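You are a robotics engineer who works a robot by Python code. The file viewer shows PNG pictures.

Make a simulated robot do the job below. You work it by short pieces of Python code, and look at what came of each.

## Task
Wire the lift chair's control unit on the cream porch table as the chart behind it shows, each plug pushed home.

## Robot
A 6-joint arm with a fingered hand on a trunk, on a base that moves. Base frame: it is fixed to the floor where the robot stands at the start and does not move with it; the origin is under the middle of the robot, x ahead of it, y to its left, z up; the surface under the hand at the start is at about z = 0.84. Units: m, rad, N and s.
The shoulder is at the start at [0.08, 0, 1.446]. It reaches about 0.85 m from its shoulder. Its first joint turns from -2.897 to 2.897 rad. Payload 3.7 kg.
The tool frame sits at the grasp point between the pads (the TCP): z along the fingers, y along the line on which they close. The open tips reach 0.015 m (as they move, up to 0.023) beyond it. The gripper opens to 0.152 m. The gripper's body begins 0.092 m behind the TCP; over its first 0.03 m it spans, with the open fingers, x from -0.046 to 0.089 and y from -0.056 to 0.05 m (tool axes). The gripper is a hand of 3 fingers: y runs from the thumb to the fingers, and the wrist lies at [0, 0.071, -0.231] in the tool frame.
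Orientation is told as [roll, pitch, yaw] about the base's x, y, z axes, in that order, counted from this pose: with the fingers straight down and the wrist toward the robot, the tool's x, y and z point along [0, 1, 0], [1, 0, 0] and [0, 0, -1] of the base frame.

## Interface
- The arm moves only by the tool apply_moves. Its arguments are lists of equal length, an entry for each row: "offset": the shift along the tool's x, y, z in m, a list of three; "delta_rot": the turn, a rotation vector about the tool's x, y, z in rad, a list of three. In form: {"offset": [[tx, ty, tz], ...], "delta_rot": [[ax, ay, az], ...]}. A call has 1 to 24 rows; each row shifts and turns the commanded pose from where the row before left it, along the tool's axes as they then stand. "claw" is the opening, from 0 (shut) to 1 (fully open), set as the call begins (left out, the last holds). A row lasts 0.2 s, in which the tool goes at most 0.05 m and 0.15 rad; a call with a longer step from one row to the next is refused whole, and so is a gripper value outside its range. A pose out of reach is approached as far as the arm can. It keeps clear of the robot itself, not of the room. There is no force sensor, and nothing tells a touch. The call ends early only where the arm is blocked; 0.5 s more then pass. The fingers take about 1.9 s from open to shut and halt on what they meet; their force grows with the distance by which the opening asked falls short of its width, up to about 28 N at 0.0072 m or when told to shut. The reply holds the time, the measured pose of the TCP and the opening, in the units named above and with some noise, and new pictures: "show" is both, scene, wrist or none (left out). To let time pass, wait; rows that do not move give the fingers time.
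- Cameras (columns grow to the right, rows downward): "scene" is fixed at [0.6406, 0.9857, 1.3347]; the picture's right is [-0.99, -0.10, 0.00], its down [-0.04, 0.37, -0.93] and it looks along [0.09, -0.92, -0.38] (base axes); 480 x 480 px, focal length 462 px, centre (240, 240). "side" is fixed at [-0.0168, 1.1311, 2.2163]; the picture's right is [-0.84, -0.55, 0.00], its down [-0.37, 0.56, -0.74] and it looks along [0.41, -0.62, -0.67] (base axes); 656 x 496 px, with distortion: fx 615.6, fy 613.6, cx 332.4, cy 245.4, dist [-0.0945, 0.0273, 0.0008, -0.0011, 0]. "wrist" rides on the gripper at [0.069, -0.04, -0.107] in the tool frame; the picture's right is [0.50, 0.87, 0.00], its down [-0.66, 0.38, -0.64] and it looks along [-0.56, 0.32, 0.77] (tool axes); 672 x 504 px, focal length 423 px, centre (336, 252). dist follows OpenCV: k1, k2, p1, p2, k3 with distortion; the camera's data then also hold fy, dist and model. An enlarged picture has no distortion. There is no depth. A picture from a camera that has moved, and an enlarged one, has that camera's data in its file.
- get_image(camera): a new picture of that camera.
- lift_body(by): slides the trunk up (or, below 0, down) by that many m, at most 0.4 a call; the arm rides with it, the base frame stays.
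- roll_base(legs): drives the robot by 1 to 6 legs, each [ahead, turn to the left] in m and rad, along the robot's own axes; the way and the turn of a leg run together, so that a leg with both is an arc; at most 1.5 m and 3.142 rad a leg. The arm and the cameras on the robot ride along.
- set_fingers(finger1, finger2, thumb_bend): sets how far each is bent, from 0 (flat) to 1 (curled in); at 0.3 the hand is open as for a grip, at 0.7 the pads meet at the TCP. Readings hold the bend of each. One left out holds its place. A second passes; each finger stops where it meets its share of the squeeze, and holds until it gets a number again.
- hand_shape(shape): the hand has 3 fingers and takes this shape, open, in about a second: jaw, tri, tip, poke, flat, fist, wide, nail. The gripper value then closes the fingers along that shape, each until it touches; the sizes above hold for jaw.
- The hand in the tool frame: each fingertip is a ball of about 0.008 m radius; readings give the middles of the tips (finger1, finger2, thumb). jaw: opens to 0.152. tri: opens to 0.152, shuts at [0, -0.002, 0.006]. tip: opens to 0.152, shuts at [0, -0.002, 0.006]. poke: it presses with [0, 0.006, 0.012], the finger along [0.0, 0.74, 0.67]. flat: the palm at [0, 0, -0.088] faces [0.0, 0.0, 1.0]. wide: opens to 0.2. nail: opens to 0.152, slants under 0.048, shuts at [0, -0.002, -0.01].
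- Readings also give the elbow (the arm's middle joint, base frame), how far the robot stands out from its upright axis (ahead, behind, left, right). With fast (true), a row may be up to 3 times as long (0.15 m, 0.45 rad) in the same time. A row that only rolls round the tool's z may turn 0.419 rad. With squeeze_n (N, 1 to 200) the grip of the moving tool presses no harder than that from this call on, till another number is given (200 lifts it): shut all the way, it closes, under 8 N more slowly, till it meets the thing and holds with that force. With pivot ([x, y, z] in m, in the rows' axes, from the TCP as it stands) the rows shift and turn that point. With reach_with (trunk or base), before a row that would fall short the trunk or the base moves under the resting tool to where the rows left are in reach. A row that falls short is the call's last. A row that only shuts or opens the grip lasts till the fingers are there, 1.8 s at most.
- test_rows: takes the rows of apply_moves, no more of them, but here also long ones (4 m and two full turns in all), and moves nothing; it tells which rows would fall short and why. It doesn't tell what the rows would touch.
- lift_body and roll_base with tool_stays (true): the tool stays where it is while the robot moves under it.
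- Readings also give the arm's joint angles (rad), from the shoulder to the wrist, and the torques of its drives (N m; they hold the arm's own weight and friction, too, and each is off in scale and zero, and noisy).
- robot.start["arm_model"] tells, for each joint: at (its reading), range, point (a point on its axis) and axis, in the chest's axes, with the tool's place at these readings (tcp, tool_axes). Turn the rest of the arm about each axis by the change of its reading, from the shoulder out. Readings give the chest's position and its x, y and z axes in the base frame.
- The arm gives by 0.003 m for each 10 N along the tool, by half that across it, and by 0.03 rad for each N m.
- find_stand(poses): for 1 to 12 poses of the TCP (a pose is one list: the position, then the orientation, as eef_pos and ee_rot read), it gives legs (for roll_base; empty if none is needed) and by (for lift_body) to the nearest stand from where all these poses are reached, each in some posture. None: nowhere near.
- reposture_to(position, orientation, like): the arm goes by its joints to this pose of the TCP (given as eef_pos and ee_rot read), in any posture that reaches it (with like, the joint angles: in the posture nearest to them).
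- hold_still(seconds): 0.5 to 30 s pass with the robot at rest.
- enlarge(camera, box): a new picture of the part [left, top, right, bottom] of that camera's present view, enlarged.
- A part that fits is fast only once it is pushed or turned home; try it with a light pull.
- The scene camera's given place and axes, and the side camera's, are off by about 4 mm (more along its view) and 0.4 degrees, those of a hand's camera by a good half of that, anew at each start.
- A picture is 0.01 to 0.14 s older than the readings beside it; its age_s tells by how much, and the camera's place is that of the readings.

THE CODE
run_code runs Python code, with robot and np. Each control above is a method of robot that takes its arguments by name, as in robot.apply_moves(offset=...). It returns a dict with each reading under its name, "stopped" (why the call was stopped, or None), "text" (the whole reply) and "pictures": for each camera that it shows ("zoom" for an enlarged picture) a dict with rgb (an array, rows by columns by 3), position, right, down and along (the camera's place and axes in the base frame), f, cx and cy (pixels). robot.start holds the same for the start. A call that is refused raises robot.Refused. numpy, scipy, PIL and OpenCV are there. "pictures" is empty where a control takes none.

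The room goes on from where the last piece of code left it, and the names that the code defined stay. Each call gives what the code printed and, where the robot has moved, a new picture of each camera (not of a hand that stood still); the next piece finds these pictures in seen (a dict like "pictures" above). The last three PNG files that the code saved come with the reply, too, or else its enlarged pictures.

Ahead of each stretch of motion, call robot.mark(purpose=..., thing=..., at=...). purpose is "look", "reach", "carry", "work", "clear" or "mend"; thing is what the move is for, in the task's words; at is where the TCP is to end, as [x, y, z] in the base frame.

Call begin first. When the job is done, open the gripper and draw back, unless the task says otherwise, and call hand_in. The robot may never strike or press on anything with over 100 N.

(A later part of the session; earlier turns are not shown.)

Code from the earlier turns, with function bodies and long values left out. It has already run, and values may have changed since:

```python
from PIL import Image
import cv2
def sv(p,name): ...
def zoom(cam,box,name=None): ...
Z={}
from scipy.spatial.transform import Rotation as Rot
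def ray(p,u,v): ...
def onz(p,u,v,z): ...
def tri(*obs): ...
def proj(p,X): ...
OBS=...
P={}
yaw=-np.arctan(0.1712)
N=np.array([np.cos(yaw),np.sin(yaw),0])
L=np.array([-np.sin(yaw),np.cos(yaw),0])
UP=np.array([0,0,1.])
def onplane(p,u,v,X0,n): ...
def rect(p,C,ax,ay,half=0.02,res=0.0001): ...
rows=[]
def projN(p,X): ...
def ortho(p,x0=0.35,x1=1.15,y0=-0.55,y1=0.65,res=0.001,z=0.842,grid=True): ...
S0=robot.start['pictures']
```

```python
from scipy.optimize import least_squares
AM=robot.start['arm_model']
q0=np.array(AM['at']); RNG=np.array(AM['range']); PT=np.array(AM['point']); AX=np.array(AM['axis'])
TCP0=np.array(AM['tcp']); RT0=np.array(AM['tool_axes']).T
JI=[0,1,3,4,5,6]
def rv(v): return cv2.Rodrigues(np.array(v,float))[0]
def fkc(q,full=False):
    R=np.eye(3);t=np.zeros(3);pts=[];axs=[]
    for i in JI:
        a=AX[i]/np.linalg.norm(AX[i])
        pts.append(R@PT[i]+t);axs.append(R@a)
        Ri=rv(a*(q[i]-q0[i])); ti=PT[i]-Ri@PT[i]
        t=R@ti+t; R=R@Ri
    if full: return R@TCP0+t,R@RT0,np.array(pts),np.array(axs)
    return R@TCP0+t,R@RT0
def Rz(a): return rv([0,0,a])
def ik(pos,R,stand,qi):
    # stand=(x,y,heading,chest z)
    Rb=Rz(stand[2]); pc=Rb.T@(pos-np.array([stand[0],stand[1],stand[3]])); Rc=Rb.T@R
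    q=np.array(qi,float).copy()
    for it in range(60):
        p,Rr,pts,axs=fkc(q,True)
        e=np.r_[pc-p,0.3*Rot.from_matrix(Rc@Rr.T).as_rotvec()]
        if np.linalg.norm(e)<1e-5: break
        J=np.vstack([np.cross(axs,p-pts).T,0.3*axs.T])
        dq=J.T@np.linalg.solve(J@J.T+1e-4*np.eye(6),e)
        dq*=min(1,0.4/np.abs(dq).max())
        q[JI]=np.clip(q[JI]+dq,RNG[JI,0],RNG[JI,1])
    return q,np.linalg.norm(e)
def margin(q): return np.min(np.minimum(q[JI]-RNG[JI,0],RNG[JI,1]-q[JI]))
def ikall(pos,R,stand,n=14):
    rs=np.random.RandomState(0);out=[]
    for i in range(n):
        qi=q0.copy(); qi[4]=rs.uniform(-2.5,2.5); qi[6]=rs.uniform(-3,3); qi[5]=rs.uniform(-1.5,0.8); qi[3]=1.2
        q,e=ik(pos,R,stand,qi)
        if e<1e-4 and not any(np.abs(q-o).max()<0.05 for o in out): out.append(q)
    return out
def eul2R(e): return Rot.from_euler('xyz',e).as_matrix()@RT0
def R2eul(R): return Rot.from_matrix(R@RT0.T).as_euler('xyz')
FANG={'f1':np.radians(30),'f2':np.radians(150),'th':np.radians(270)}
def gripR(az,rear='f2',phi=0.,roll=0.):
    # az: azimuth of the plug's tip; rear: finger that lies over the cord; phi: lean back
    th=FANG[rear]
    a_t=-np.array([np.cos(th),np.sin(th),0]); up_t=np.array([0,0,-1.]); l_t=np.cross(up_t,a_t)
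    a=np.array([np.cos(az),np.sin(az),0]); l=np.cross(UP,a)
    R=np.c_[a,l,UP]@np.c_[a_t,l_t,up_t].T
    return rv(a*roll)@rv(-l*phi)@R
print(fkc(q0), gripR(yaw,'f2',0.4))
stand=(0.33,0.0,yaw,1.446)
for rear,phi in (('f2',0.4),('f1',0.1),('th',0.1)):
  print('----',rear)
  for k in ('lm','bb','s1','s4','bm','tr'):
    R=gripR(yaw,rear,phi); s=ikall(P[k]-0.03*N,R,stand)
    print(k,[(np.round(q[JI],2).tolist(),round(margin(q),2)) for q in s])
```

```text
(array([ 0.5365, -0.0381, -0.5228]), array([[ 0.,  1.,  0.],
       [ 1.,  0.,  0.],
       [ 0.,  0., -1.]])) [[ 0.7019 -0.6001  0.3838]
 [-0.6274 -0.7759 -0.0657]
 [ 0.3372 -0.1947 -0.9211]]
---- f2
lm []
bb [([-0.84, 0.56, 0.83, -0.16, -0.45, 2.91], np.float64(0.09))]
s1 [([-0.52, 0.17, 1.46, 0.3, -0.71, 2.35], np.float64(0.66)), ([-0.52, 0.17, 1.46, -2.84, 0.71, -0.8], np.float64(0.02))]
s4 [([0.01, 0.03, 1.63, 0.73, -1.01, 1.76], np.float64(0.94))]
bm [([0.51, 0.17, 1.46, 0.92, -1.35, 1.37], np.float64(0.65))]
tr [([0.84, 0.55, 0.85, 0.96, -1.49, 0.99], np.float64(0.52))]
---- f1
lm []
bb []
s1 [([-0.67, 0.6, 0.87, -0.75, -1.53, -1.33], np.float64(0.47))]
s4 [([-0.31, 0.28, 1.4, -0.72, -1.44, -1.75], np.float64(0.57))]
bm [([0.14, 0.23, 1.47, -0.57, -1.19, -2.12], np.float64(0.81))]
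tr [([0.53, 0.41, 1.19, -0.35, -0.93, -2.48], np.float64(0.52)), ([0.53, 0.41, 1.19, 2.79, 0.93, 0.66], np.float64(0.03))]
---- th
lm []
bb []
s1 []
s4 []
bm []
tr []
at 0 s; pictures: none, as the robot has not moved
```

```python
im=S0['side']['rgb'].copy()
im=cv2.resize(im,None,fx=2,fy=2,interpolation=cv2.INTER_CUBIC)
def dr(im,p,pts,col,s=1):
    u,v=projN(p,np.array(pts,float)); pp=np.c_[u*s,v*s].astype(np.int32)
    cv2.polylines(im,[pp],False,col,1)
dr(im,S0['side'],[[0,0,z] for z in np.linspace(0,1.6,20)],(255,0,0),2)
dr(im,S0['side'],[[-0.1,0,z] for z in np.linspace(0,1.6,20)],(255,255,0),2)
dr(im,S0['side'],[[0.1,0,z] for z in np.linspace(0,1.6,20)],(0,255,255),2)
for z in (0.2,0.3):
    dr(im,S0['side'],[[0.27*np.cos(t),0.27*np.sin(t),z] for t in np.linspace(0,6.3,60)],(0,255,0),2)
Image.fromarray(im).save('a.png')
for nm,uv in [('corner FL',(237,478)),('corner FR',(497,246)),('corner BL',(97,339))]:
    print(nm,onz(S0['side'],*uv,0.84))
print('leg foot',onz(S0['side'],443,391,0),onz(S0['side'],460,373,0),onz(S0['side'],174,482,0))
print(tri((S0['side'],157,272),(S0['scene'],19,240)),tri((S0['side'],146,299),(S0['scene'],2,305)))
print(tri((Z['s3'],257,42),(S0['scene'],196.5,149)),tri((Z['s3'],208,162),(S0['scene'],190,181)))
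print('chart',tri((S0['side'],166,167),(S0['scene'],7,79)),tri((S0['side'],300,99),(S0['scene'],150,70)),tri((S0['side'],184,252),(S0['scene'],37,254)))
```

```text
corner FL [0.5498 0.681  0.84  ]
corner FR [ 0.3516 -0.4264  0.84  ]
corner BL [1.1568 0.5797 0.84  ]
leg foot [ 0.4153 -0.3829  0.    ] [ 0.394  -0.5082  0.    ] [1.0841 0.5539 0.    ]
(array([0.987 , 0.4447, 1.0992]), [0.0070079044852401256, 0.007007904485240404]) (array([1.0021, 0.488 , 1.0246]), [0.005033620935960886, 0.005033620935961303])
(array([ 0.8836, -0.245 ,  1.0924]), [0.0020673037354328244, 0.002067303735432692]) (array([ 0.893 , -0.194 ,  1.0161]), [0.0034126848924434954, 0.0034126848924435947])
chart (array([1.0705, 0.2741, 1.2955]), [0.0034403019714532314, 0.0034403019714529704]) (array([ 0.9871, -0.2112,  1.2934]), [0.0022254001173773355, 0.002225400117377478]) (array([1.065 , 0.2827, 1.0041]), [0.006593012484004311, 0.006593012484004604])
at 0 s; pictures: a.png
```

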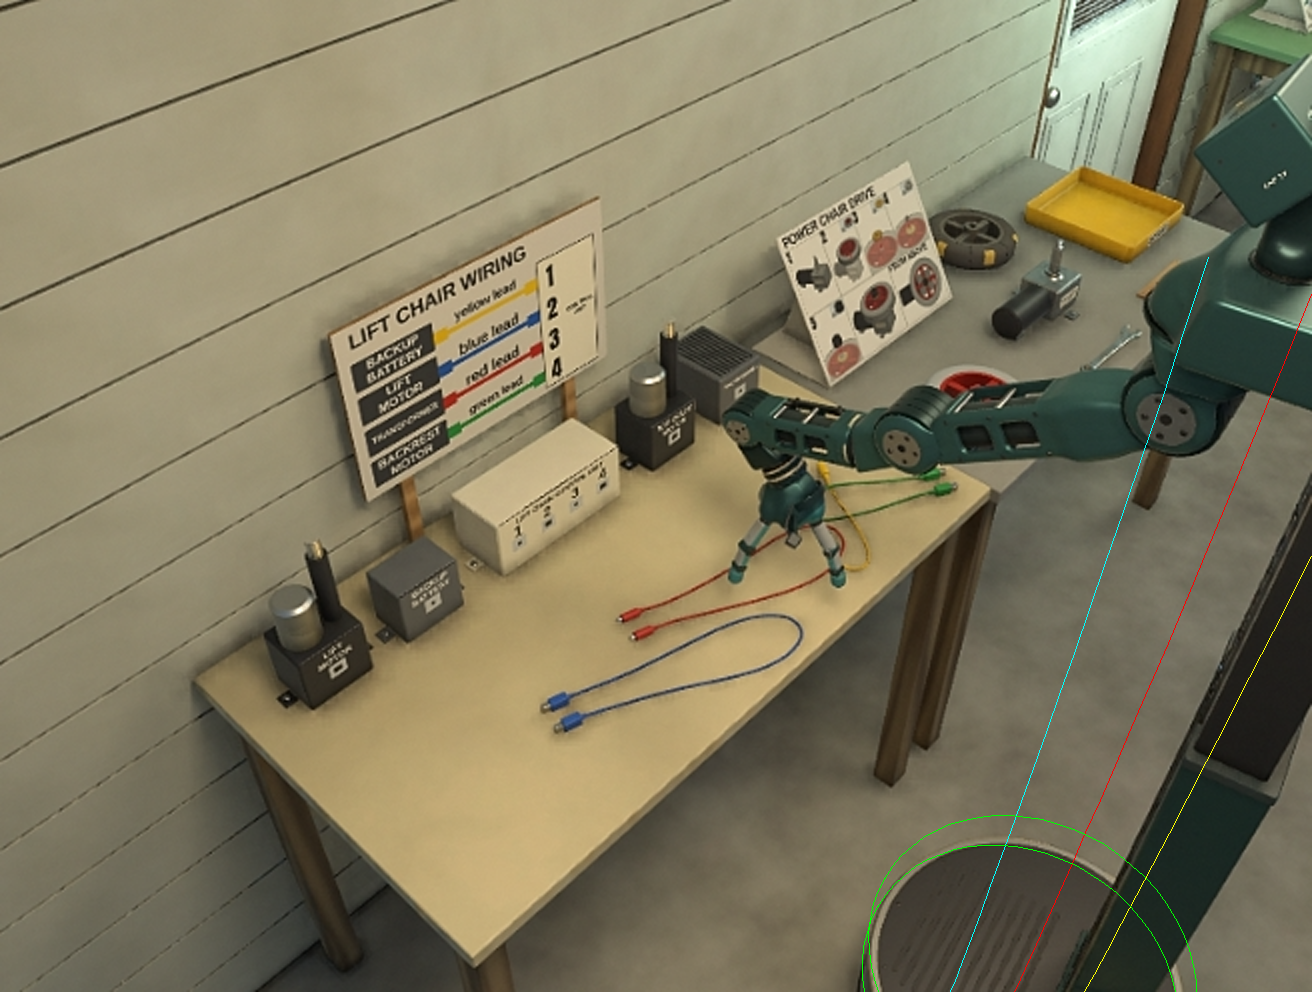

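```python
def uv2(u,v): return u*N+v*L
PL={'b1':([0.697,0.320,0.849],63),'b2':([0.660,0.338,0.849],63),'r1':([0.703,0.130,0.848],62),'r2':([0.667,0.150,0.848],62),
    'ya':([0.648,-0.30,0.848],-48),'yb':([0.615,-0.33,0.848],-48),'gt':([0.458,-0.40,0.849],-122),'gb':([0.428,-0.38,0.849],-122)}
def poses(phi):
    out={}
    for k in ('lm','bb','s1','s2','s3','s4','bm','tr'): out[k]=(P[k]-0.03*N+0.01*UP,gripR(yaw,'f2',phi))
    for k,(p,a) in PL.items(): out[k]=(np.array(p)+0.01*UP,gripR(np.radians(a),'f2',phi))
    return out
def evalstand(st,phi,show=False):
    res={}
    for k,(p,R) in poses(phi).items():
        best=-1;bq=None
        for j5,j7 in ((0.5,1.8),(0.0,2.7)):
            d=p-np.array([st[0],st[1],0]); qi=np.array([-(np.arctan2(d[1],d[0])-st[2]),0.2,0,1.4,j5,-0.8,j7])
            q,e=ik(p,R,st,qi)
            if e<1e-4 and margin(q)>best: best=margin(q);bq=q
        res[k]=best
        if show: print(k,None if bq is None else bq[JI].round(2),round(best,2))
    return res
for u,v,h in [(0.36,0.2,0),(0.36,0.25,0),(0.33,0.2,0.5),(0.33,0.1,0),(0.33,0.33,0)]:
  for cz in (1.446,1.35):
    b=uv2(u,v); st=(b[0],b[1],yaw+h,cz)
    r=evalstand(st,np.radians(28)); print(u,v,h,cz,{k:round(float(x),2) for k,x in r.items()})
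```

```text
0.36 0.2 0 1.446 {'lm': -1.0, 'bb': 0.44, 's1': 0.78, 's2': 0.78, 's3': 0.82, 's4': 0.67, 'bm': 0.43, 'tr': -1.0, 'b1': 0.45, 'b2': 0.57, 'r1': -1.0, 'r2': -1.0, 'ya': 0.72, 'yb': 0.67, 'gt': 0.67, 'gb': 0.83}
0.36 0.2 0 1.35 {'lm': 0.03, 'bb': 0.41, 's1': 0.46, 's2': 0.46, 's3': 0.49, 's4': 0.46, 'bm': 0.24, 'tr': 0.26, 'b1': 0.26, 'b2': 0.38, 'r1': -1.0, 'r2': -1.0, 'ya': 0.52, 'yb': 0.46, 'gt': 0.53, 'gb': 0.63}
0.36 0.25 0 1.446 {'lm': 0.01, 'bb': 0.66, 's1': 0.78, 's2': 0.81, 's3': 0.69, 's4': 0.57, 'bm': 0.42, 'tr': -1.0, 'b1': 0.27, 'b2': 0.36, 'r1': -1.0, 'r2': -1.0, 'ya': 0.74, 'yb': 0.61, 'gt': 0.79, 'gb': 0.94}
0.36 0.25 0 1.35 {'lm': 0.14, 'bb': 0.55, 's1': 0.45, 's2': 0.49, 's3': 0.48, 's4': 0.37, 'bm': 0.22, 'tr': -1.0, 'b1': 0.08, 'b2': 0.17, 'r1': -1.0, 'r2': -1.0, 'ya': 0.53, 'yb': 0.49, 'gt': 0.58, 'gb': 0.68}
0.33 0.2 0.5 1.446 {'lm': 0.06, 'bb': 0.71, 's1': 0.9, 's2': 0.91, 's3': 0.78, 's4': 0.66, 'bm': 0.52, 'tr': -1.0, 'b1': 0.28, 'b2': 0.35, 'r1': -1.0, 'r2': -1.0, 'ya': 0.83, 'yb': 0.64, 'gt': 0.52, 'gb': 0.69}
0.33 0.2 0.5 1.35 {'lm': 0.19, 'bb': 0.59, 's1': 0.58, 's2': 0.6, 's3': 0.55, 's4': 0.46, 'bm': 0.31, 'tr': -1.0, 'b1': 0.09, 'b2': 0.16, 'r1': -1.0, 'r2': -1.0, 'ya': 0.61, 'yb': 0.57, 'gt': 0.43, 'gb': 0.53}
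0.33 0.1 0 1.446 {'lm': -1.0, 'bb': 0.17, 's1': 0.82, 's2': 0.9, 's3': 0.87, 's4': 0.88, 'bm': 0.59, 'tr': 0.52, 'b1': 0.69, 'b2': 0.78, 'r1': 0.14, 'r2': 0.19, 'ya': 0.86, 'yb': 0.75, 'gt': 0.24, 'gb': 0.45}
0.33 0.1 0 1.35 {'lm': -1.0, 'bb': 0.24, 's1': 0.64, 's2': 0.57, 's3': 0.54, 's4': 0.56, 'bm': 0.4, 'tr': 0.29, 'b1': 0.49, 'b2': 0.58, 'r1': -1.0, 'r2': -1.0, 'ya': 0.65, 'yb': 0.55, 'gt': 0.29, 'gb': 0.41}
0.33 0.33 0 1.446 {'lm': 0.39, 'bb': 0.89, 's1': 0.83, 's2': 0.69, 's3': 0.59, 's4': 0.52, 'bm': -1.0, 'tr': -1.0, 'b1': -1.0, 'b2': 0.0, 'r1': -1.0, 'r2': -1.0, 'ya': -1.0, 'yb': -1.0, 'gt': -1.0, 'gb': -1.0}
0.33 0.33 0 1.35 {'lm': 0.38, 'bb': 0.57, 's1': 0.59, 's2': 0.48, 's3': 0.39, 's4': 0.33, 'bm': 0.34, 'tr': -1.0, 'b1': -1.0, 'b2': -1.0, 'r1': -1.0, 'r2': -1.0, 'ya': 0.67, 'yb': 0.32, 'gt': 0.63, 'gb': 0.7}
at 0 s; pictures: none, as the robot has not moved
```

```python
r=robot.get_image(camera='wrist'); print(r.keys()); print(r['text'])
r=robot.enlarge(camera='wrist',box=[0,0,100,100]); print(r.keys()); print(r['text'])
for i in range(5):
    r=robot.get_image(camera='wrist'); p=r['pictures']['wrist']; print(p['position'],p['along'],r.get('eef_pos'),r.get('t'))
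for b in [(0.34,0,0,1.446),(0.32,0,0,1.446),(0.33,0.02,0.12,1.446)]:
    print(b); r=evalstand(b,np.radians(28)); print({k:round(float(x),2) for k,x in r.items()})
```

```text
dict_keys(['stopped', 'text', 'taken', 'pictures'])
taken
dict_keys(['stopped', 'text', '5.04 times; it has an f, cx and cy of its own', 'pictures'])
5.04 times; it has an f, cx and cy of its own
[0.4969 0.0304 1.0295] [ 0.3199 -0.5587 -0.7653] None None
[0.4969 0.0304 1.0295] [ 0.3199 -0.5587 -0.7653] None None
[0.4969 0.0304 1.0295] [ 0.3199 -0.5587 -0.7653] None None
[0.4969 0.0304 1.0295] [ 0.3199 -0.5587 -0.7653] None None
[0.4969 0.0304 1.0295] [ 0.3199 -0.5587 -0.7653] None None
(0.34, 0, 0, 1.446)
{'lm': -1.0, 'bb': 0.04, 's1': 0.69, 's2': 0.91, 's3': 0.86, 's4': 0.86, 'bm': 0.63, 'tr': 0.48, 'b1': 0.76, 'b2': 0.85, 'r1': 0.23, 'r2': 0.29, 'ya': 0.89, 'yb': 0.77, 'gt': 0.18, 'gb': 0.41}
(0.32, 0, 0, 1.446)
{'lm': -1.0, 'bb': 0.07, 's1': 0.73, 's2': 0.95, 's3': 0.93, 's4': 0.92, 'bm': 0.67, 'tr': 0.54, 'b1': 0.74, 'b2': 0.83, 'r1': 0.24, 'r2': 0.29, 'ya': 0.95, 'yb': 0.83, 'gt': 0.02, 'gb': 0.23}
(0.33, 0.02, 0.12, 1.446)
{'lm': -1.0, 'bb': 0.19, 's1': 0.83, 's2': 0.94, 's3': 0.91, 's4': 0.92, 'bm': 0.62, 'tr': 0.48, 'b1': 0.68, 'b2': 0.77, 'r1': 0.15, 'r2': 0.19, 'ya': 0.89, 'yb': 0.78, 'gt': 0.15, 'gb': 0.36}
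at 0 s; pictures: 035_zoom.png
```

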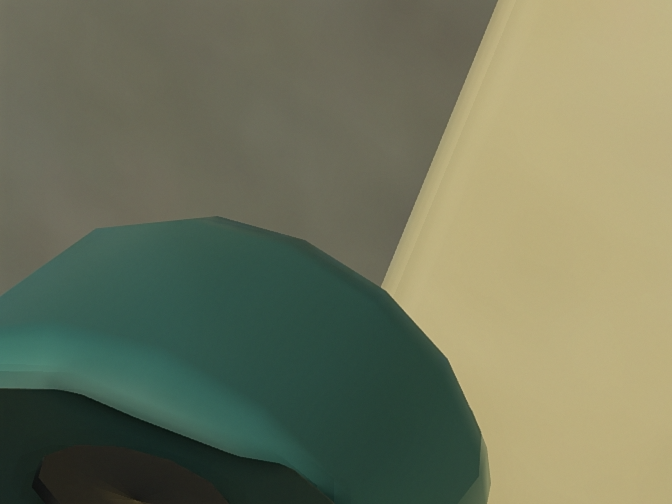

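```python
from scipy.interpolate import CubicSpline, PchipInterpolator
CMD={'p':np.array([0.5365,-0.0381,0.9232]),'R':RT0.copy(),'az':np.radians(120),'phi':0.,'roll':0.}
LAST={'r':robot.start}; LOG=[]
w=S0['wrist']
def camR(p): return np.c_[p['right'],p['down'],p['along']]
RTC=RT0.T@camR(w); PTC=RT0.T@(w['position']-CMD['p'])
def toolfromcam(p):
    R=camR(p)@RTC.T; U,_,Vt=np.linalg.svd(R); R=U@Vt
    return p['position']-R@PTC,R
def stand_now():
    r=LAST['r']; x,y,h=r['robot x, y, heading']; return (x,y,h,r['chest position'][2])
def plan(wps,vmax=0.22,wmax=0.65,amax=0.5,nmin=2):
    # wps: list of (p,az,phi,roll); smooth path from CMD through them
    K=np.array([np.r_[CMD['p'],CMD['az'],CMD['phi'],CMD['roll']]]+[np.r_[w[0],w[1],w[2],w[3] if len(w)>3 else 0.] for w in wps])
    d=np.diff(K,axis=0); seg=np.maximum(np.linalg.norm(d[:,:3],axis=1)/vmax,np.linalg.norm(d[:,3:],axis=1)/wmax)+1e-6
    s=np.r_[0,np.cumsum(np.sqrt(seg))]; f=PchipInterpolator(s,K,axis=0) if len(K)>2 else (lambda t:K[0]+np.outer(np.asarray(t)/s[-1],K[1]-K[0]))
    ss=np.linspace(0,s[-1],600); Q=f(ss); dq=np.diff(Q,axis=0)
    tt=np.r_[0,np.cumsum(np.maximum(np.linalg.norm(dq[:,:3],axis=1)/vmax,np.linalg.norm(dq[:,3:],axis=1)/wmax)+1e-9)]
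    T0=tt[-1]; ta=min(vmax/amax,np.sqrt(T0*vmax/amax)); 
    T=T0+ta if ta>=vmax/amax-1e-9 else 2*ta
    n=max(nmin,int(np.ceil(T/0.2))); t=np.linspace(0,T,2001); v=np.minimum(1,np.minimum(t,T-t)/ta); c=np.r_[0,np.cumsum((v[1:]+v[:-1])/2)]; c*=T0/c[-1]
    return f(np.interp(np.interp(np.arange(1,n+1)/n*T,t,c),tt,ss))
def rows_for(Q):
    p,R=CMD['p'],CMD['R']; off=[];rot=[]
    for k in Q:
        R2=gripR(k[3],'f2',k[4],k[5]); off.append((R.T@(k[:3]-p)).tolist()); rot.append(Rot.from_matrix(R.T@R2).as_rotvec().tolist()); p,R=k[:3],R2
    return off,rot
def check(Q,st=None,q=None):
    st=st or stand_now(); q=np.array(LAST['r']['joint angles']) if q is None else q; worst=9;emax=0;jump=0
    for k in Q:
        q2,e=ik(k[:3],gripR(k[3],'f2',k[4],k[5]),st,q); jump=max(jump,np.abs(q2-q).max()); q=q2; worst=min(worst,margin(q)); emax=max(emax,e)
    return dict(n=len(Q),margin=round(float(worst),3),err=round(float(emax),4),jump=round(float(jump),2),q=q[JI].round(2))
def report(r):
    LAST['r']=r
    s='t %.1f stop %s eef %s'%(r['t'],r['stopped'],np.array(r['eef_pos']))
    if 'wrist' in r['pictures']:
        p,R=toolfromcam(r['pictures']['wrist']); LAST['p'],LAST['R']=p,R
        s+=' cam-cmd %s mm rot %s deg'%(((p-CMD['p'])*1000).round(1),np.degrees(Rot.from_matrix(R@CMD['R'].T).as_rotvec()).round(2))
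    s+=' eef-cmd %s'%((np.array(r['eef_pos'])-CMD['p'])*1000).round(1)
    print(s); print('  bend',r['bend'],'tips',r['fingertips'],'q',r['joint angles'],'tau',r['joint torques']); LOG.append({k:v for k,v in r.items() if k!='pictures'})
def go(wps,claw=None,force=False,show='wrist',extra={},**kw):
    Q=plan(wps,**kw); c=check(Q)
    if c['err']>0.002 and not force: raise RuntimeError(str(c))
    nch=int(np.ceil(len(Q)/24))
    for Qi in np.array_split(Q,nch):
        off,rot=rows_for(Qi); a=dict(offset=off,delta_rot=rot,show=show,**extra)
        if claw is not None: a['claw']=claw; claw=None
        r=robot.apply_moves(**a)
        k=Qi[-1]; CMD.update(p=k[:3].copy(),az=k[3],phi=k[4],roll=k[5],R=gripR(k[3],'f2',k[4],k[5]))
        if r['stopped']: print('STOPPED',r['text']); break
    report(r); return r
print(np.abs(gripR(np.radians(120),'f2',0)-RT0).max())
PHI=np.radians(28)
hov=np.array([0.695,0.112,0.925])
wps=[(hov,np.radians(62),PHI)]
Q=plan(wps); print(check(Q)); off,rot=rows_for(Q); print(robot.test_rows(offset=off,delta_rot=rot)['text'])
robot.mark(purpose='reach',thing='red lead plug',at=hov.tolist())
r=go(wps,claw=0.25)
```

```text
1.3678511740709858e-16
{'n': 11, 'margin': 0.0, 'err': 0.084, 'jump': 0.2, 'q': array([ 0.06,  1.05,  0.03,  0.88, -1.5 ,  0.51])}
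would fall short: row 2, 3, 4, 5, 6, 7, 8 (row 2: the arm is stretched; short by 0.018 m and 0.087 rad; the last pose is in reach with the trunk moved by -0.3 m; with reach_with the robot looks for a place from which the rows are in reach)
fingertips at the last pose, as now bent (base frame): [[0.778, 0.113, 0.939], [0.661, 0.049, 0.88], [0.65, 0.181, 0.939]]
Traceback (most recent call last):
  File "code18", line 59, in <module>
    r=go(wps,claw=0.25)
  File "code18", line 44, in go
    if c['err']>0.002 and not force: raise RuntimeError(str(c))
                                     ^^^^^^^^^^^^^^^^^^^^^^^^^^
RuntimeError: {'n': 11, 'margin': 0.0, 'err': 0.084, 'jump': 0.2, 'q': array([ 0.06,  1.05,  0.03,  0.88, -1.5 ,  0.51])}
at 0 s; pictures: scene, wrist, side
```

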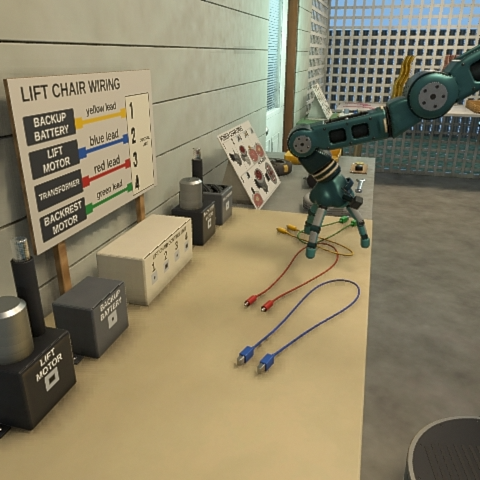

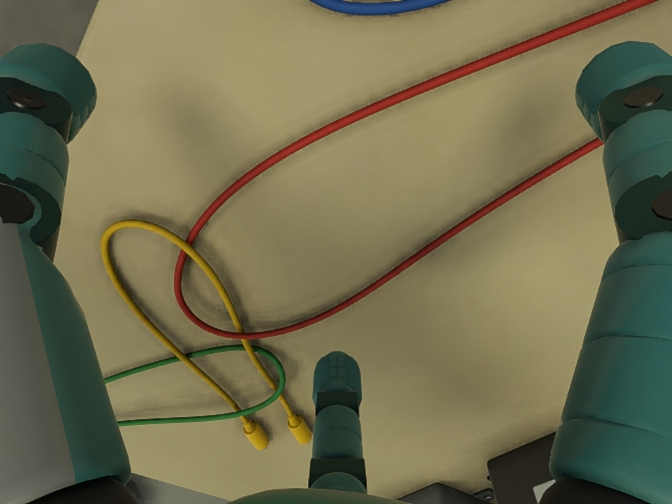

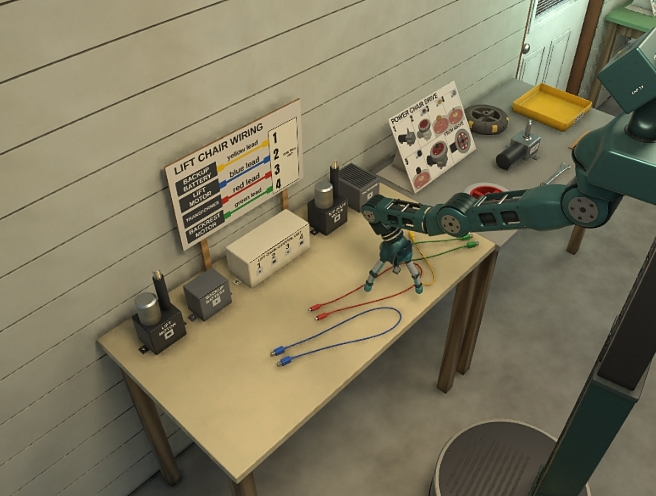

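```python
leg=(0.33,0.06); bx,by=leg[0]*np.sin(leg[1])/leg[1],leg[0]*(1-np.cos(leg[1]))/leg[1]
hov=np.array([0.695,0.112,0.925])
pre=Rz(-leg[1])@(hov-np.array([bx,by,0]))
wps=[(pre,np.radians(62)-leg[1],PHI)]
Q=plan(wps); c=check(Q); print(pre,c); off,rot=rows_for(Q); print(robot.test_rows(offset=off,delta_rot=rot)['text'])
if c['err']<0.002:
    robot.mark(purpose='reach',thing='red lead plug',at=hov.tolist())
    r=go(wps,claw=0.25)
```

```text
[0.3707 0.08   0.925 ] {'n': 12, 'margin': 0.0, 'err': 0.139, 'jump': 0.18, 'q': array([ 0.26, -0.06,  1.8 ,  1.04, -2.01,  0.99])}
would fall short: row 2, 3, 4, 5, 6, 7, 8, 9, 10, 11, 12 (row 2: joint 5 at its end (1 is at the shoulder); short by 0.015 m and 0.07 rad; another posture of the arm reaches the last pose; with reach_with the robot looks for a place from which the rows are in reach)
fingertips at the last pose, as now bent (base frame): [[0.454, 0.076, 0.939], [0.333, 0.019, 0.88], [0.329, 0.152, 0.939]]
at 0 s; pictures: scene, wrist, side
```

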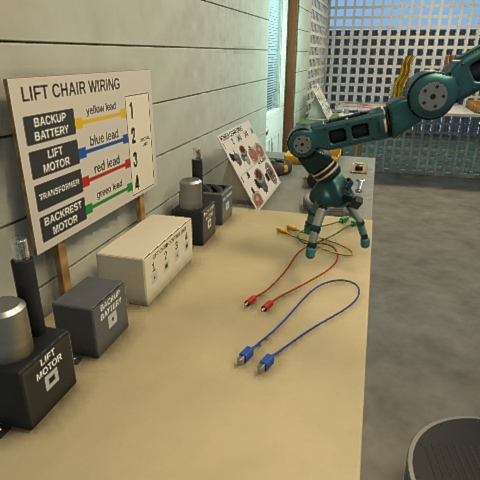

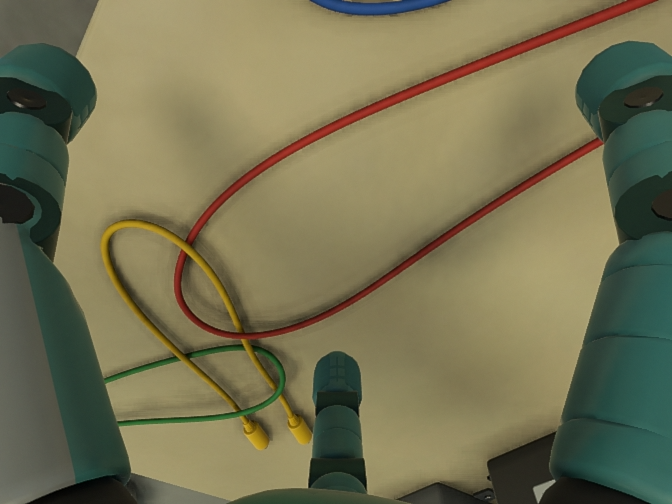

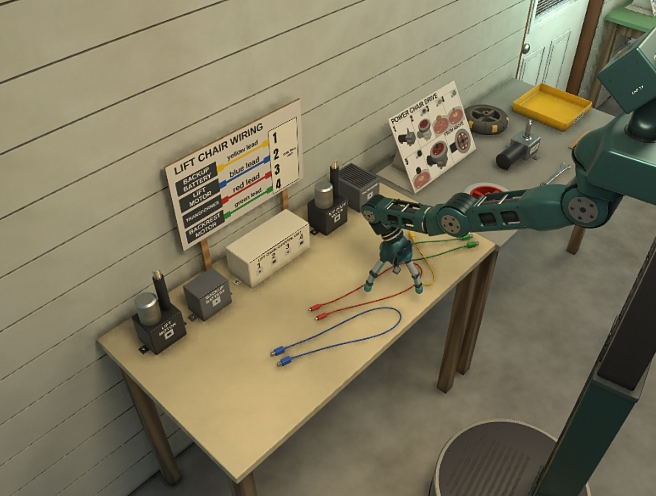

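```python
st=stand_now()
Rt=gripR(np.radians(62)-leg[1],'f2',PHI)
for z in (0.925,0.86):
    s=ikall(np.r_[pre[:2],z],Rt,st,30); print([q[JI].round(2) for q in s])
evalstand((bx,by,leg[1],1.446),PHI,show=True);
```

```text
[]
[array([ 0.26, -0.04,  1.53,  0.95, -1.88,  0.77])]
lm None -1
bb [-0.59  0.43  1.05 -0.2  -0.48  2.88] 0.13
s1 [-0.23  0.09  1.55  0.35 -0.67  2.23] 0.77
s2 [-0.06  0.03  1.62  0.54 -0.75  2.  ] 0.94
s3 [ 0.13 -0.01  1.67  0.7  -0.87  1.79] 0.9
s4 [ 0.34 -0.    1.66  0.83 -1.01  1.61] 0.9
bm [ 0.83  0.18  1.44  0.99 -1.37  1.25] 0.63
tr [ 1.13  0.62  0.71  1.02 -1.48  0.85] 0.53
b1 [-0.44  0.08  1.39  1.02 -1.29  1.12] 0.71
b2 [-0.56  0.01  1.47  1.01 -1.2   1.19] 0.8
r1 [ 0.19 -0.02  1.5   0.97 -1.82  0.8 ] 0.19
r2 [ 0.13 -0.13  1.62  0.98 -1.77  0.84] 0.24
ya [ 1.25 -0.06  1.54  0.99 -1.1   1.27] 0.91
yb [ 1.4  -0.01  1.48  1.01 -1.22  1.18] 0.79
gt [ 1.37 -0.06  1.54 -0.2  -0.48  2.87] 0.13
gb [ 1.47 -0.13  1.62 -0.02 -0.47  2.66] 0.34
at 0 s; pictures: none, as the robot has not moved
```

```python
def mpose(p,R,st):
    best=-1;bq=None
    for j5,j7 in ((0.8,1.3),(0.0,2.7)):
        d=p-np.array([st[0],st[1],0]); qi=np.array([-(np.arctan2(d[1],d[0])-st[2]),0.2,0,1.4,j5,-0.9,j7])
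        q,e=ik(p,R,st,qi)
        if e<1e-4 and margin(q)>best: best=margin(q);bq=q
        if best>0: break
    return best
PS=poses(PHI)
keys=['bb','s1','s3','bm','tr','r1','r2','yb','gt','gb']
print(keys)
for bx_,h in [(0.24,0),(0.27,0),(0.30,0),(0.27,-0.2),(0.30,-0.2),(0.33,-0.2),(0.30,-0.35)]:
  for cz in (1.446,1.36,1.28):
    by_=bx_*np.tan(h/2); st=(bx_,by_,h,cz)
    m=[min(mpose(PS[k][0],PS[k][1],st),mpose(PS[k][0]+(0.06*UP if k in PL else 0.02*UP-0.03*N),PS[k][1],st)) for k in keys]
    print(bx_,h,cz,np.round(m,2))
```

```text
['bb', 's1', 's3', 'bm', 'tr', 'r1', 'r2', 'yb', 'gt', 'gb']
0.24 0 1.446 [-1.    0.76  1.04  0.73 -1.    0.16  0.18  0.9  -1.   -1.  ]
0.24 0 1.36 [ 0.26  0.64  0.76  0.55  0.42  0.    0.03  0.61 -1.   -1.  ]
0.24 0 1.28 [ 0.29  0.56  0.58  0.37  0.28 -1.   -1.    0.42 -1.    0.03]
0.27 0 1.446 [ 0.07  0.71  0.93  0.68  0.31  0.14  0.17  0.83 -1.   -1.  ]
0.27 0 1.36 [ 0.22  0.6   0.65  0.49  0.35 -1.    0.02  0.56 -1.    0.02]
0.27 0 1.28 [ 0.26  0.53  0.46  0.32  0.21 -1.   -1.    0.37  0.05  0.12]
0.3 0 1.446 [ 0.08  0.65  0.82  0.62  0.46  0.12  0.17  0.75 -1.    0.05]
0.3 0 1.36 [ 0.18  0.56  0.54  0.43  0.28 -1.    0.01  0.53  0.06  0.17]
0.3 0 1.28 [ 0.22  0.5   0.35  0.27  0.15 -1.   -1.    0.33  0.15  0.18]
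0.27 -0.2 1.446 [-1.    0.55  0.94  0.74  0.52  0.24  0.29  0.73 -1.   -1.  ]
0.27 -0.2 1.36 [ 0.11  0.49  0.66  0.55  0.35  0.09  0.13  0.45 -1.   -1.  ]
0.27 -0.2 1.28 [ 0.17  0.46  0.48  0.36  0.22 -1.    0.01  0.24 -1.    0.04]
0.3 -0.2 1.446 [-1.    0.48  0.84  0.7   0.45  0.24  0.31  0.69 -1.   -1.  ]
0.3 -0.2 1.36 [ 0.06  0.44  0.56  0.5   0.29  0.09  0.14  0.4  -1.    0.06]
0.3 -0.2 1.28 [ 0.14  0.42  0.37  0.31  0.16 -1.    0.01  0.19  0.07  0.05]
0.33 -0.2 1.446 [-1.    0.4   0.74  0.65  0.39  0.25  0.33  0.66 -1.    0.19]
0.33 -0.2 1.36 [0.02 0.39 0.47 0.45 0.23 0.1  0.17 0.36 0.1  0.25]
0.33 -0.2 1.28 [ 0.1   0.38  0.27  0.26  0.1  -1.    0.02  0.14  0.09  0.01]
0.3 -0.35 1.446 [-1.    0.35  0.78  0.77  0.48  0.34  0.41  0.62 -1.   -1.  ]
0.3 -0.35 1.36 [-1.    0.36  0.59  0.56  0.31  0.18  0.24  0.32 -1.   -1.  ]
0.3 -0.35 1.28 [ 0.07  0.36  0.4   0.35  0.17  0.04  0.09  0.1  -1.   -1.  ]
at 0 s; pictures: none, as the robot has not moved
```

```python
R00=gripR(0,'f2',0)
def dec(R,near):
    az,ro,ph=Rot.from_matrix(R@R00.T).as_euler('ZXY'); az+=2*np.pi*np.round((near-az)/(2*np.pi)); return az,-ph,ro
def fk(q,st):
    p,R=fkc(q); Rb=Rz(st[2]); return Rb@p+np.array([st[0],st[1],st[3]]),Rb@R
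def jointwps(target,qg=None,n=5,lift=0.0):
    st=stand_now(); qa=np.array(LAST['r']['joint angles']); Rt=gripR(target[1],'f2',target[2],target[3] if len(target)>3 else 0)
    qb,e=ik(target[0],Rt,st,qa if qg is None else qg); assert e<1e-3,e
    out=[];az=CMD['az']
    for s in np.arange(1,n)/n:
        p,R=fk(qa+(qb-qa)*s,st); az,ph,ro=dec(R,az); out.append((p+lift*np.sin(np.pi*s)*UP,az,ph,ro))
    return out+[target]
pre=hov-np.array([0.26,0,0])
wps=jointwps((pre,np.radians(62),PHI),qg=np.array([0.1,0.1,0,1.4,0.95,-1.7,0.8]))
for w_ in wps: print(w_[0],np.degrees(w_[1:]).round(1))
Q=plan(wps); c=check(Q); print(c); off,rot=rows_for(Q); t=robot.test_rows(offset=off,delta_rot=rot)['text']; print(t)
if c['err']<0.003 and 'would fall short' not in t and Q[:,2].min()>0.905:
    robot.mark(purpose='reach',thing='red lead plug',at=hov.tolist())
    r=go(wps,claw=0.25,force=True)
```

```text
[ 0.5368 -0.0103  0.8979] [106.8   1.8  -6.2]
[0.5266 0.0185 0.8856] [93.5  6.7 -9.9]
[0.5063 0.0486 0.8858] [ 80.8  13.7 -10.1]
[0.4757 0.0799 0.8988] [69.9 21.1 -6.6]
[0.435 0.112 0.925] [62. 28.]
{'n': 12, 'margin': 0.0, 'err': 0.0096, 'jump': 0.13, 'q': array([ 0.12,  0.13,  1.57,  1.03, -1.93,  1.01])}
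every row is in reach
fingertips at the last pose, as now bent (base frame): [[0.518, 0.113, 0.939], [0.401, 0.049, 0.88], [0.39, 0.181, 0.939]]
at 0 s; pictures: scene, wrist, side
```

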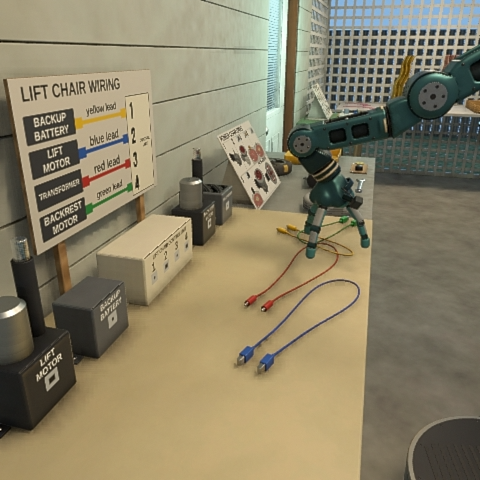

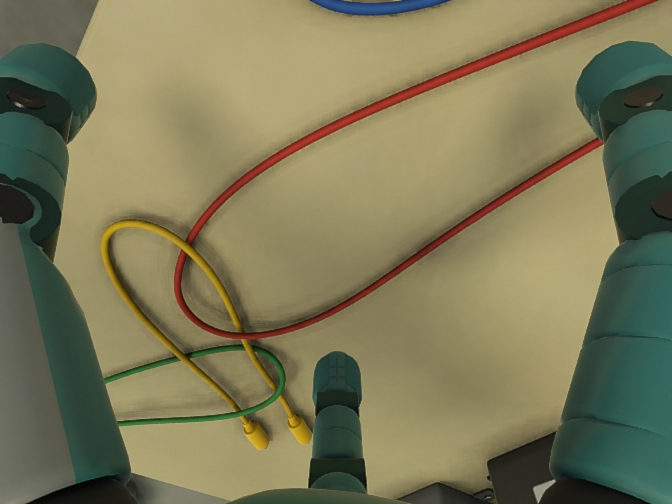

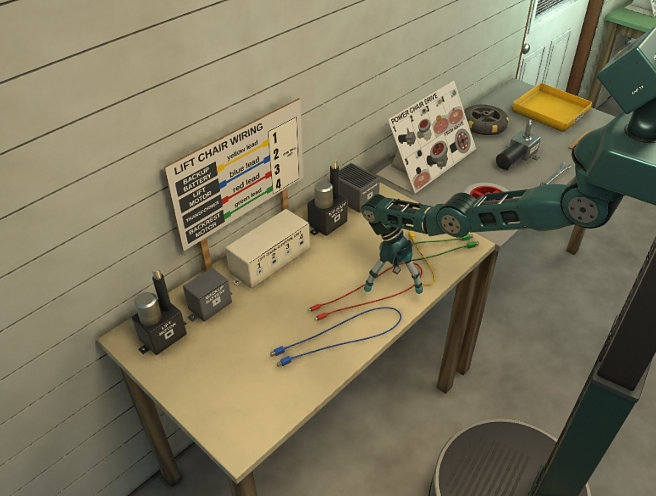

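```python
def jointwps(target,qg=None,n=5,bump=np.zeros(7)):
    st=stand_now(); qa=np.array(LAST['r']['joint angles']); Rt=gripR(target[1],'f2',target[2],target[3] if len(target)>3 else 0)
    qb,e=ik(target[0],Rt,st,qa if qg is None else qg); assert e<1e-3,e
    out=[];az=CMD['az']
    for s in np.arange(1,n)/n:
        p,R=fk(qa+(qb-qa)*s+bump*np.sin(np.pi*s),st); az,ph,ro=dec(R,az); out.append((p,az,ph,ro))
    return out+[target]
wps=jointwps((pre,np.radians(62),PHI),qg=np.array([0.1,0.1,0,1.4,0.95,-1.7,0.8]),bump=np.array([0,0.08,0,0,0,0.03,0]))
for w_ in wps: print(w_[0],np.degrees(w_[1:]).round(1))
Q=plan(wps); c=check(Q); print(c); off,rot=rows_for(Q); t=robot.test_rows(offset=off,delta_rot=rot)['text']; print(t)
if 'would fall short' not in t and Q[:,2].min()>0.905:
    robot.mark(purpose='reach',thing='red lead plug',at=hov.tolist())
    r=go(wps,claw=0.25,force=True)
```

```text
[ 0.5662 -0.0126  0.9192] [106.9   0.5  -9.6]
[0.5746 0.0143 0.9205] [ 93.1   5.8 -15.7]
[0.5542 0.044  0.9193] [ 79.8  14.1 -15.8]
[0.505  0.0771 0.9177] [69.1 22.  -9.9]
[0.435 0.112 0.925] [62. 28.]
{'n': 13, 'margin': 0.0, 'err': 0.0058, 'jump': 0.14, 'q': array([ 0.12,  0.13,  1.57,  1.03, -1.93,  1.01])}
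every row is in reach
fingertips at the last pose, as now bent (base frame): [[0.518, 0.113, 0.939], [0.401, 0.049, 0.88], [0.39, 0.181, 0.939]]
t 3.1 stop None eef [0.4348 0.1109 0.9242] cam-cmd [ 1.2 -0.6  0.4] mm rot [-0.27  0.07 -0.05] deg eef-cmd [-0.2 -1.1 -0.8]
  bend [0.6, 0.6, 0.6] tips [[0.024, 0.0141, 0.0065], [-0.0237, 0.0128, 0.0057], [0.0009, -0.0279, 0.006]] q [0.117, 0.138, 0.0, 1.566, 1.026, -1.93, 1.009] tau [-0.54, 7.98, 1.37, 4.45, 0.73, -0.03, -0.03]
at 3 s; pictures: scene, wrist, side
```

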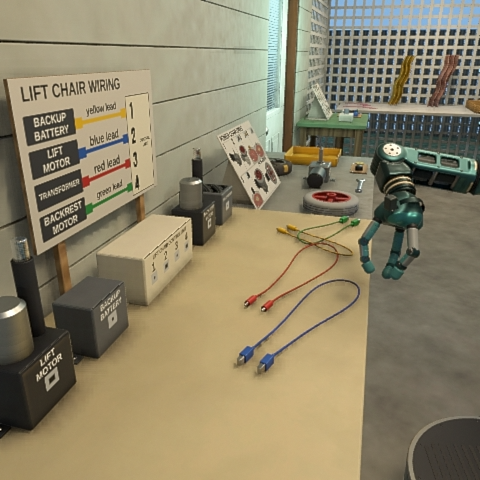

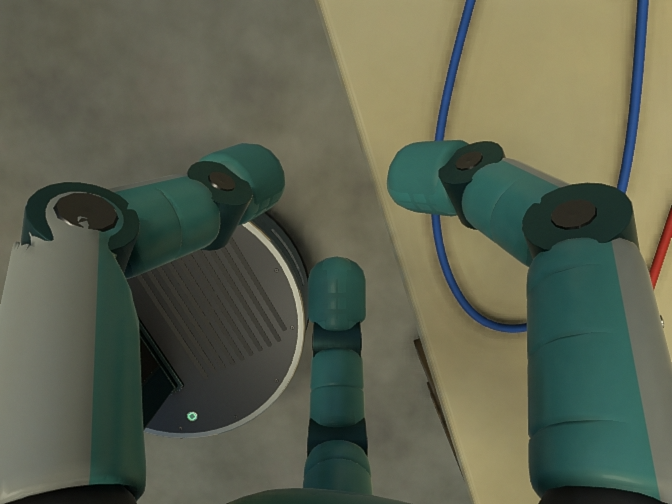

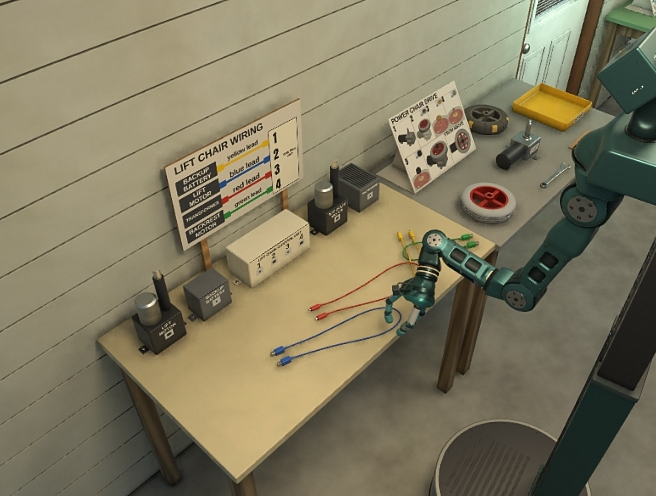

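```python
Z['h0c']=zoom('scene',[345,190,445,290],'a.png')
Z['h0s']=zoom('side',[375,270,450,345],'b.png')
T0h=(LAST['p'].copy(),LAST['R'].copy())
r=robot.set_fingers(finger2=0.95); report(r)
Z['h1c']=zoom('scene',[345,190,445,290],'c.png')
```

```text
t 4.4 stop None eef [0.4352 0.1108 0.9242] eef-cmd [ 0.2 -1.2 -0.8]
  bend [0.6, 0.89, 0.6] tips [[0.024, 0.0141, 0.0065], [0.0168, -0.0102, -0.0259], [0.0009, -0.0279, 0.006]] q [0.117, 0.14, 0.0, 1.564, 1.025, -1.932, 1.007] tau [-0.54, 7.15, 1.05, 4.96, 0.65, -0.01, 0.01]
at 4 s; pictures: scene, wrist, side, a.png, b.png, c.png
```

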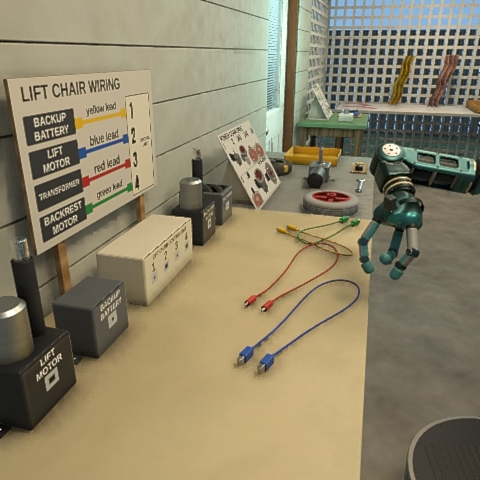

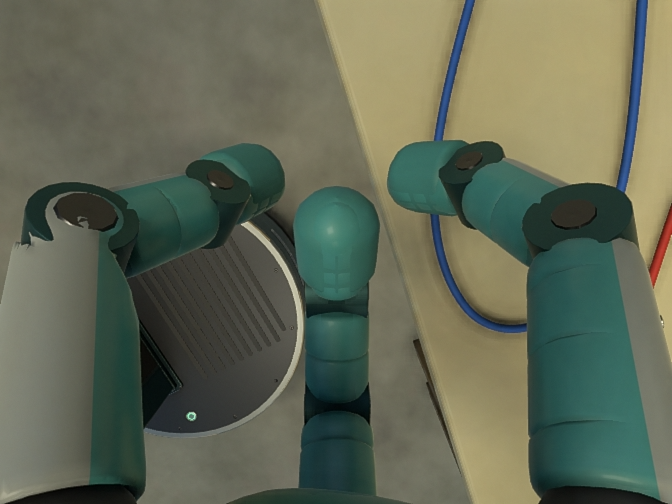

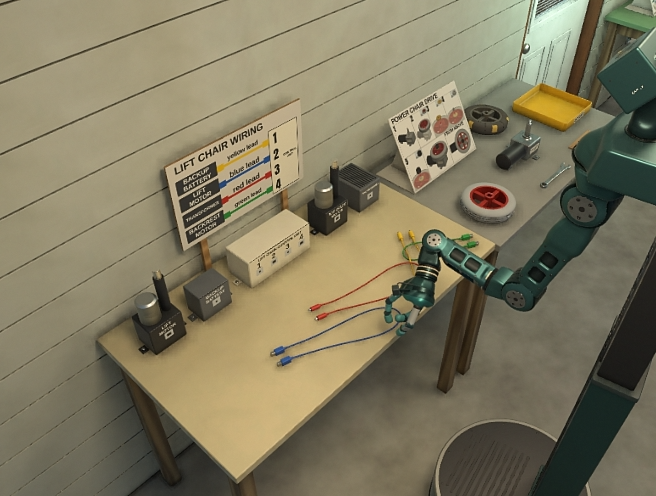

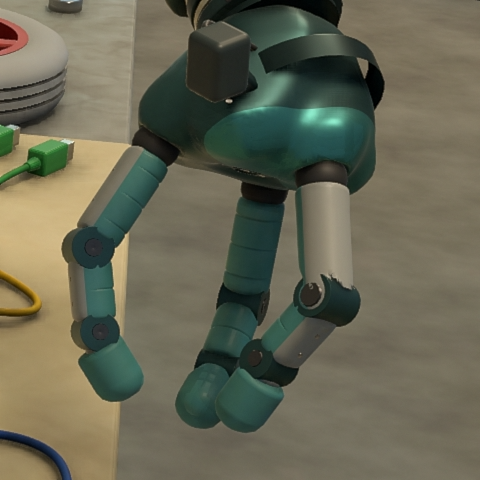

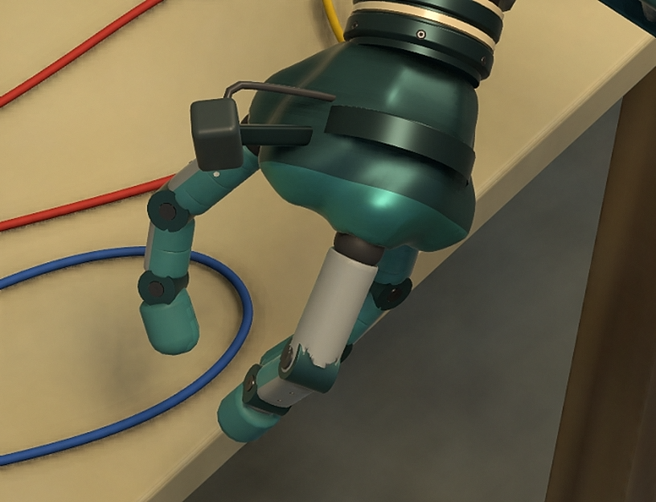

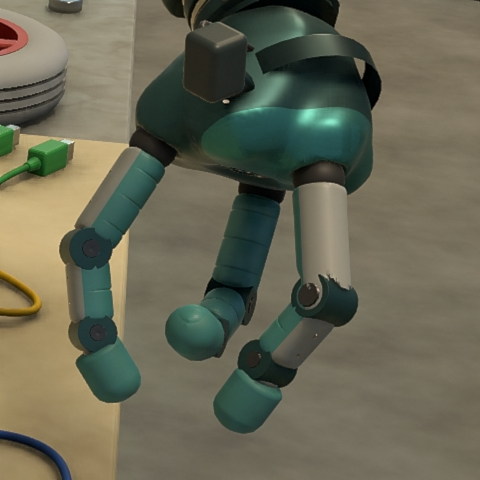

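```python
pw=robot.get_image(camera='wrist')['pictures']['wrist']; pT,RT=toolfromcam(pw); print(pT-CMD['p'],PTC)
WT=dict(position=PTC,right=RTC[:,0],down=RTC[:,1],along=RTC[:,2],f=pw['f'],cx=pw['cx'],cy=pw['cy'])
def fpl(name,u,v,off):
    th=FANG[name]; e=np.array([np.cos(th),np.sin(th),0]); n=np.array([-np.sin(th),np.cos(th),0]); n*=np.sign(n@PTC)
    X=onplane(WT,u,v,n*off,n); return round(X@e,4),round(X[2],4)
print('f1 k1',fpl('f1',573,213,0.0095),'k2',fpl('f1',469,159,0.0085),'tip',fpl('f1',424,176,0))
print('th k1',fpl('th',85,210,0.0105),'k2',fpl('th',222,181,0.0085),'tip',fpl('th',250,177,0))
for nm,t in zip(('f1','f2','th'),LAST['r']['fingertips']): print(nm,proj(WT,t))
for nm,a,b in [('f1 k1',(93,246),(167,211)),('f1 k2',(98,331),(157,288)),('th k1',(311,294),(287,355)),('th k2',(255,358),(250,387)),('th base',(322,175),(357,247)),('cam',(218,62),(216,135))]:
    X,e=tri((Z['h0c'],*a),(Z['h0s'],*b)); t=T0h[1].T@(X-T0h[0]); print(nm,t,np.hypot(*t[:2]).round(4),np.round(e,4))
Z['w4']=zoom('wrist',[170,90,510,320],'a.png')
Z['t_s']=zoom('side',[385,215,490,300],'b.png')
Z['t_c']=zoom('scene',[270,195,370,295],'c.png')
```

```text
[ 0.0015 -0.0007  0.0004] [ 0.0685 -0.0396 -0.1063]
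f1 k1 (np.float64(0.0544), np.float64(-0.0435)) k2 (np.float64(0.0429), np.float64(-0.0105)) tip (np.float64(0.03), np.float64(0.0052))
th k1 (np.float64(0.0567), np.float64(-0.0453)) k2 (np.float64(0.0373), np.float64(-0.0162)) tip (np.float64(0.03), np.float64(0.0047))
f1 [416.8665 177.4768]
f2 [335.2889 225.4964]
th [258.3074 175.6141]
f1 k1 [ 0.0538  0.0145 -0.043 ] 0.0557 [0.0031 0.0031]
f1 k2 [ 0.0418  0.0113 -0.0092] 0.0433 [0.0034 0.0034]
th k1 [ 0.0094 -0.0622 -0.0433] 0.0629 [0.0022 0.0022]
th k2 [ 0.0083 -0.0434 -0.0133] 0.0442 [0.0036 0.0036]
th base [ 0.0021 -0.0471 -0.0924] 0.0472 [0.0032 0.0032]
cam [ 0.0782 -0.0509 -0.1187] 0.0933 [0.0025 0.0025]
at 4 s; pictures: a.png, b.png, c.png
```

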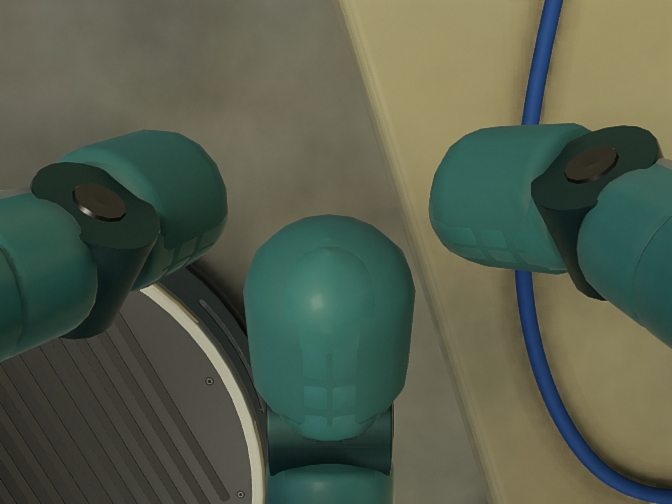

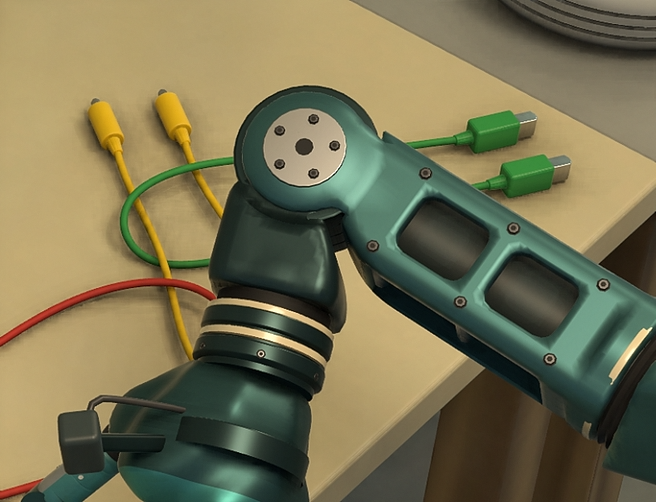

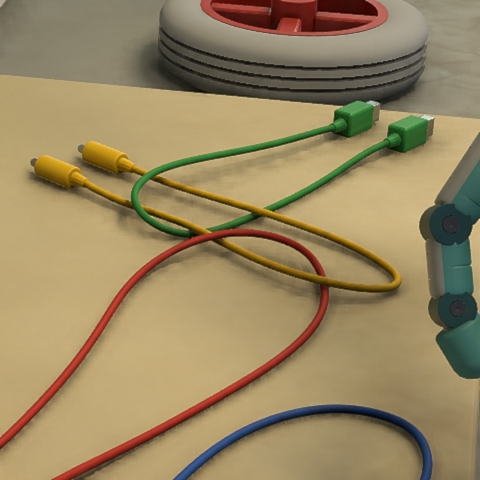

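```python
def rebase(r,old):
    # carry the commanded pose along with the base
    x,y,h=r['robot x, y, heading']; dz=r['chest position'][2]-old[3]
    dh=h-old[2]; p=Rz(dh)@(CMD['p']-np.array([old[0],old[1],0]))+np.array([x,y,dz])
    CMD.update(p=p,az=CMD['az']+dh); CMD['R']=gripR(CMD['az'],'f2',CMD['phi'],CMD['roll'])
def look():
    pw=robot.get_image(camera='wrist')['pictures']['wrist']; p,R=toolfromcam(pw); LAST['p'],LAST['R']=p,R
    print('cam-cmd',((p-CMD['p'])*1000).round(1),'rot',np.degrees(Rot.from_matrix(R@CMD['R'].T).as_rotvec()).round(2)); return pw
print([ (l['robot x, y, heading'],l['chest position'],l['ee_rot']) for l in LOG], R2eul(CMD['R']), R2eul(LAST['R']))
robot.mark(purpose='reach',thing='red lead plug',at=hov.tolist())
old=(0,0,0,1.446)
r=robot.roll_base(legs=[[0.26,0]]); print(r['text']); rebase(r,old); report(r); pw=look(); print(CMD['p'])
```

```text
[([0.0016, -0.0006, 0.001], [0.0005, 0.0002, 1.4459], [0.427, 0.236, -0.963]), ([0.0016, -0.0006, 0.001], [0.0004, 0.0002, 1.4459], [0.427, 0.236, -0.961])] [ 0.4315  0.2369 -0.9601] [ 0.4277  0.2337 -0.9619]
t: 6.7
eef_pos: [0.6936, 0.1077, 0.9242]
ee_rot: [0.425, 0.238, -0.968]
opening: 0.0329
shape: fingers
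bend: [0.6, 0.95, 0.36]
fingertips: [[0.024, 0.0141, 0.0065], [0.0179, -0.0099, -0.0384], [0.0009, -0.0279, 0.006]]
joint angles: [0.117, 0.138, 0.0, 1.564, 1.025, -1.93, 1.007]
joint torques: [-0.36, 7.72, 0.89, 4.44, 0.71, -0.01, 0.02]
elbow: [0.4191, -0.0113, 1.1125]
trunk travel left (down, up): [-0.806, 0.034]
robot x, y, heading: [0.2614, -0.0025, -0.008]
stands out: [0.496, 0.268, 0.304, 0.304]
chest position: [0.261, -0.0009, 1.4451]
chest axes: [[1.0, -0.0055, -0.0016], [0.0055, 1.0, 0.0], [0.0016, 0.0, 1.0]]
t 6.7 stop None eef [0.6936 0.1077 0.9242] eef-cmd [-3.7  1.7  0.1]
  bend [0.6, 0.95, 0.36] tips [[0.024, 0.0141, 0.0065], [0.0179, -0.0099, -0.0384], [0.0009, -0.0279, 0.006]] q [0.117, 0.138, 0.0, 1.564, 1.025, -1.93, 1.007] tau [-0.36, 7.72, 0.89, 4.44, 0.71, -0.01, 0.02]
cam-cmd [-1.   1.4 -0.6] rot [-0.24  0.14  0.26]
[0.6973 0.106  0.9241]
at 7 s; pictures: scene, wrist, side
```

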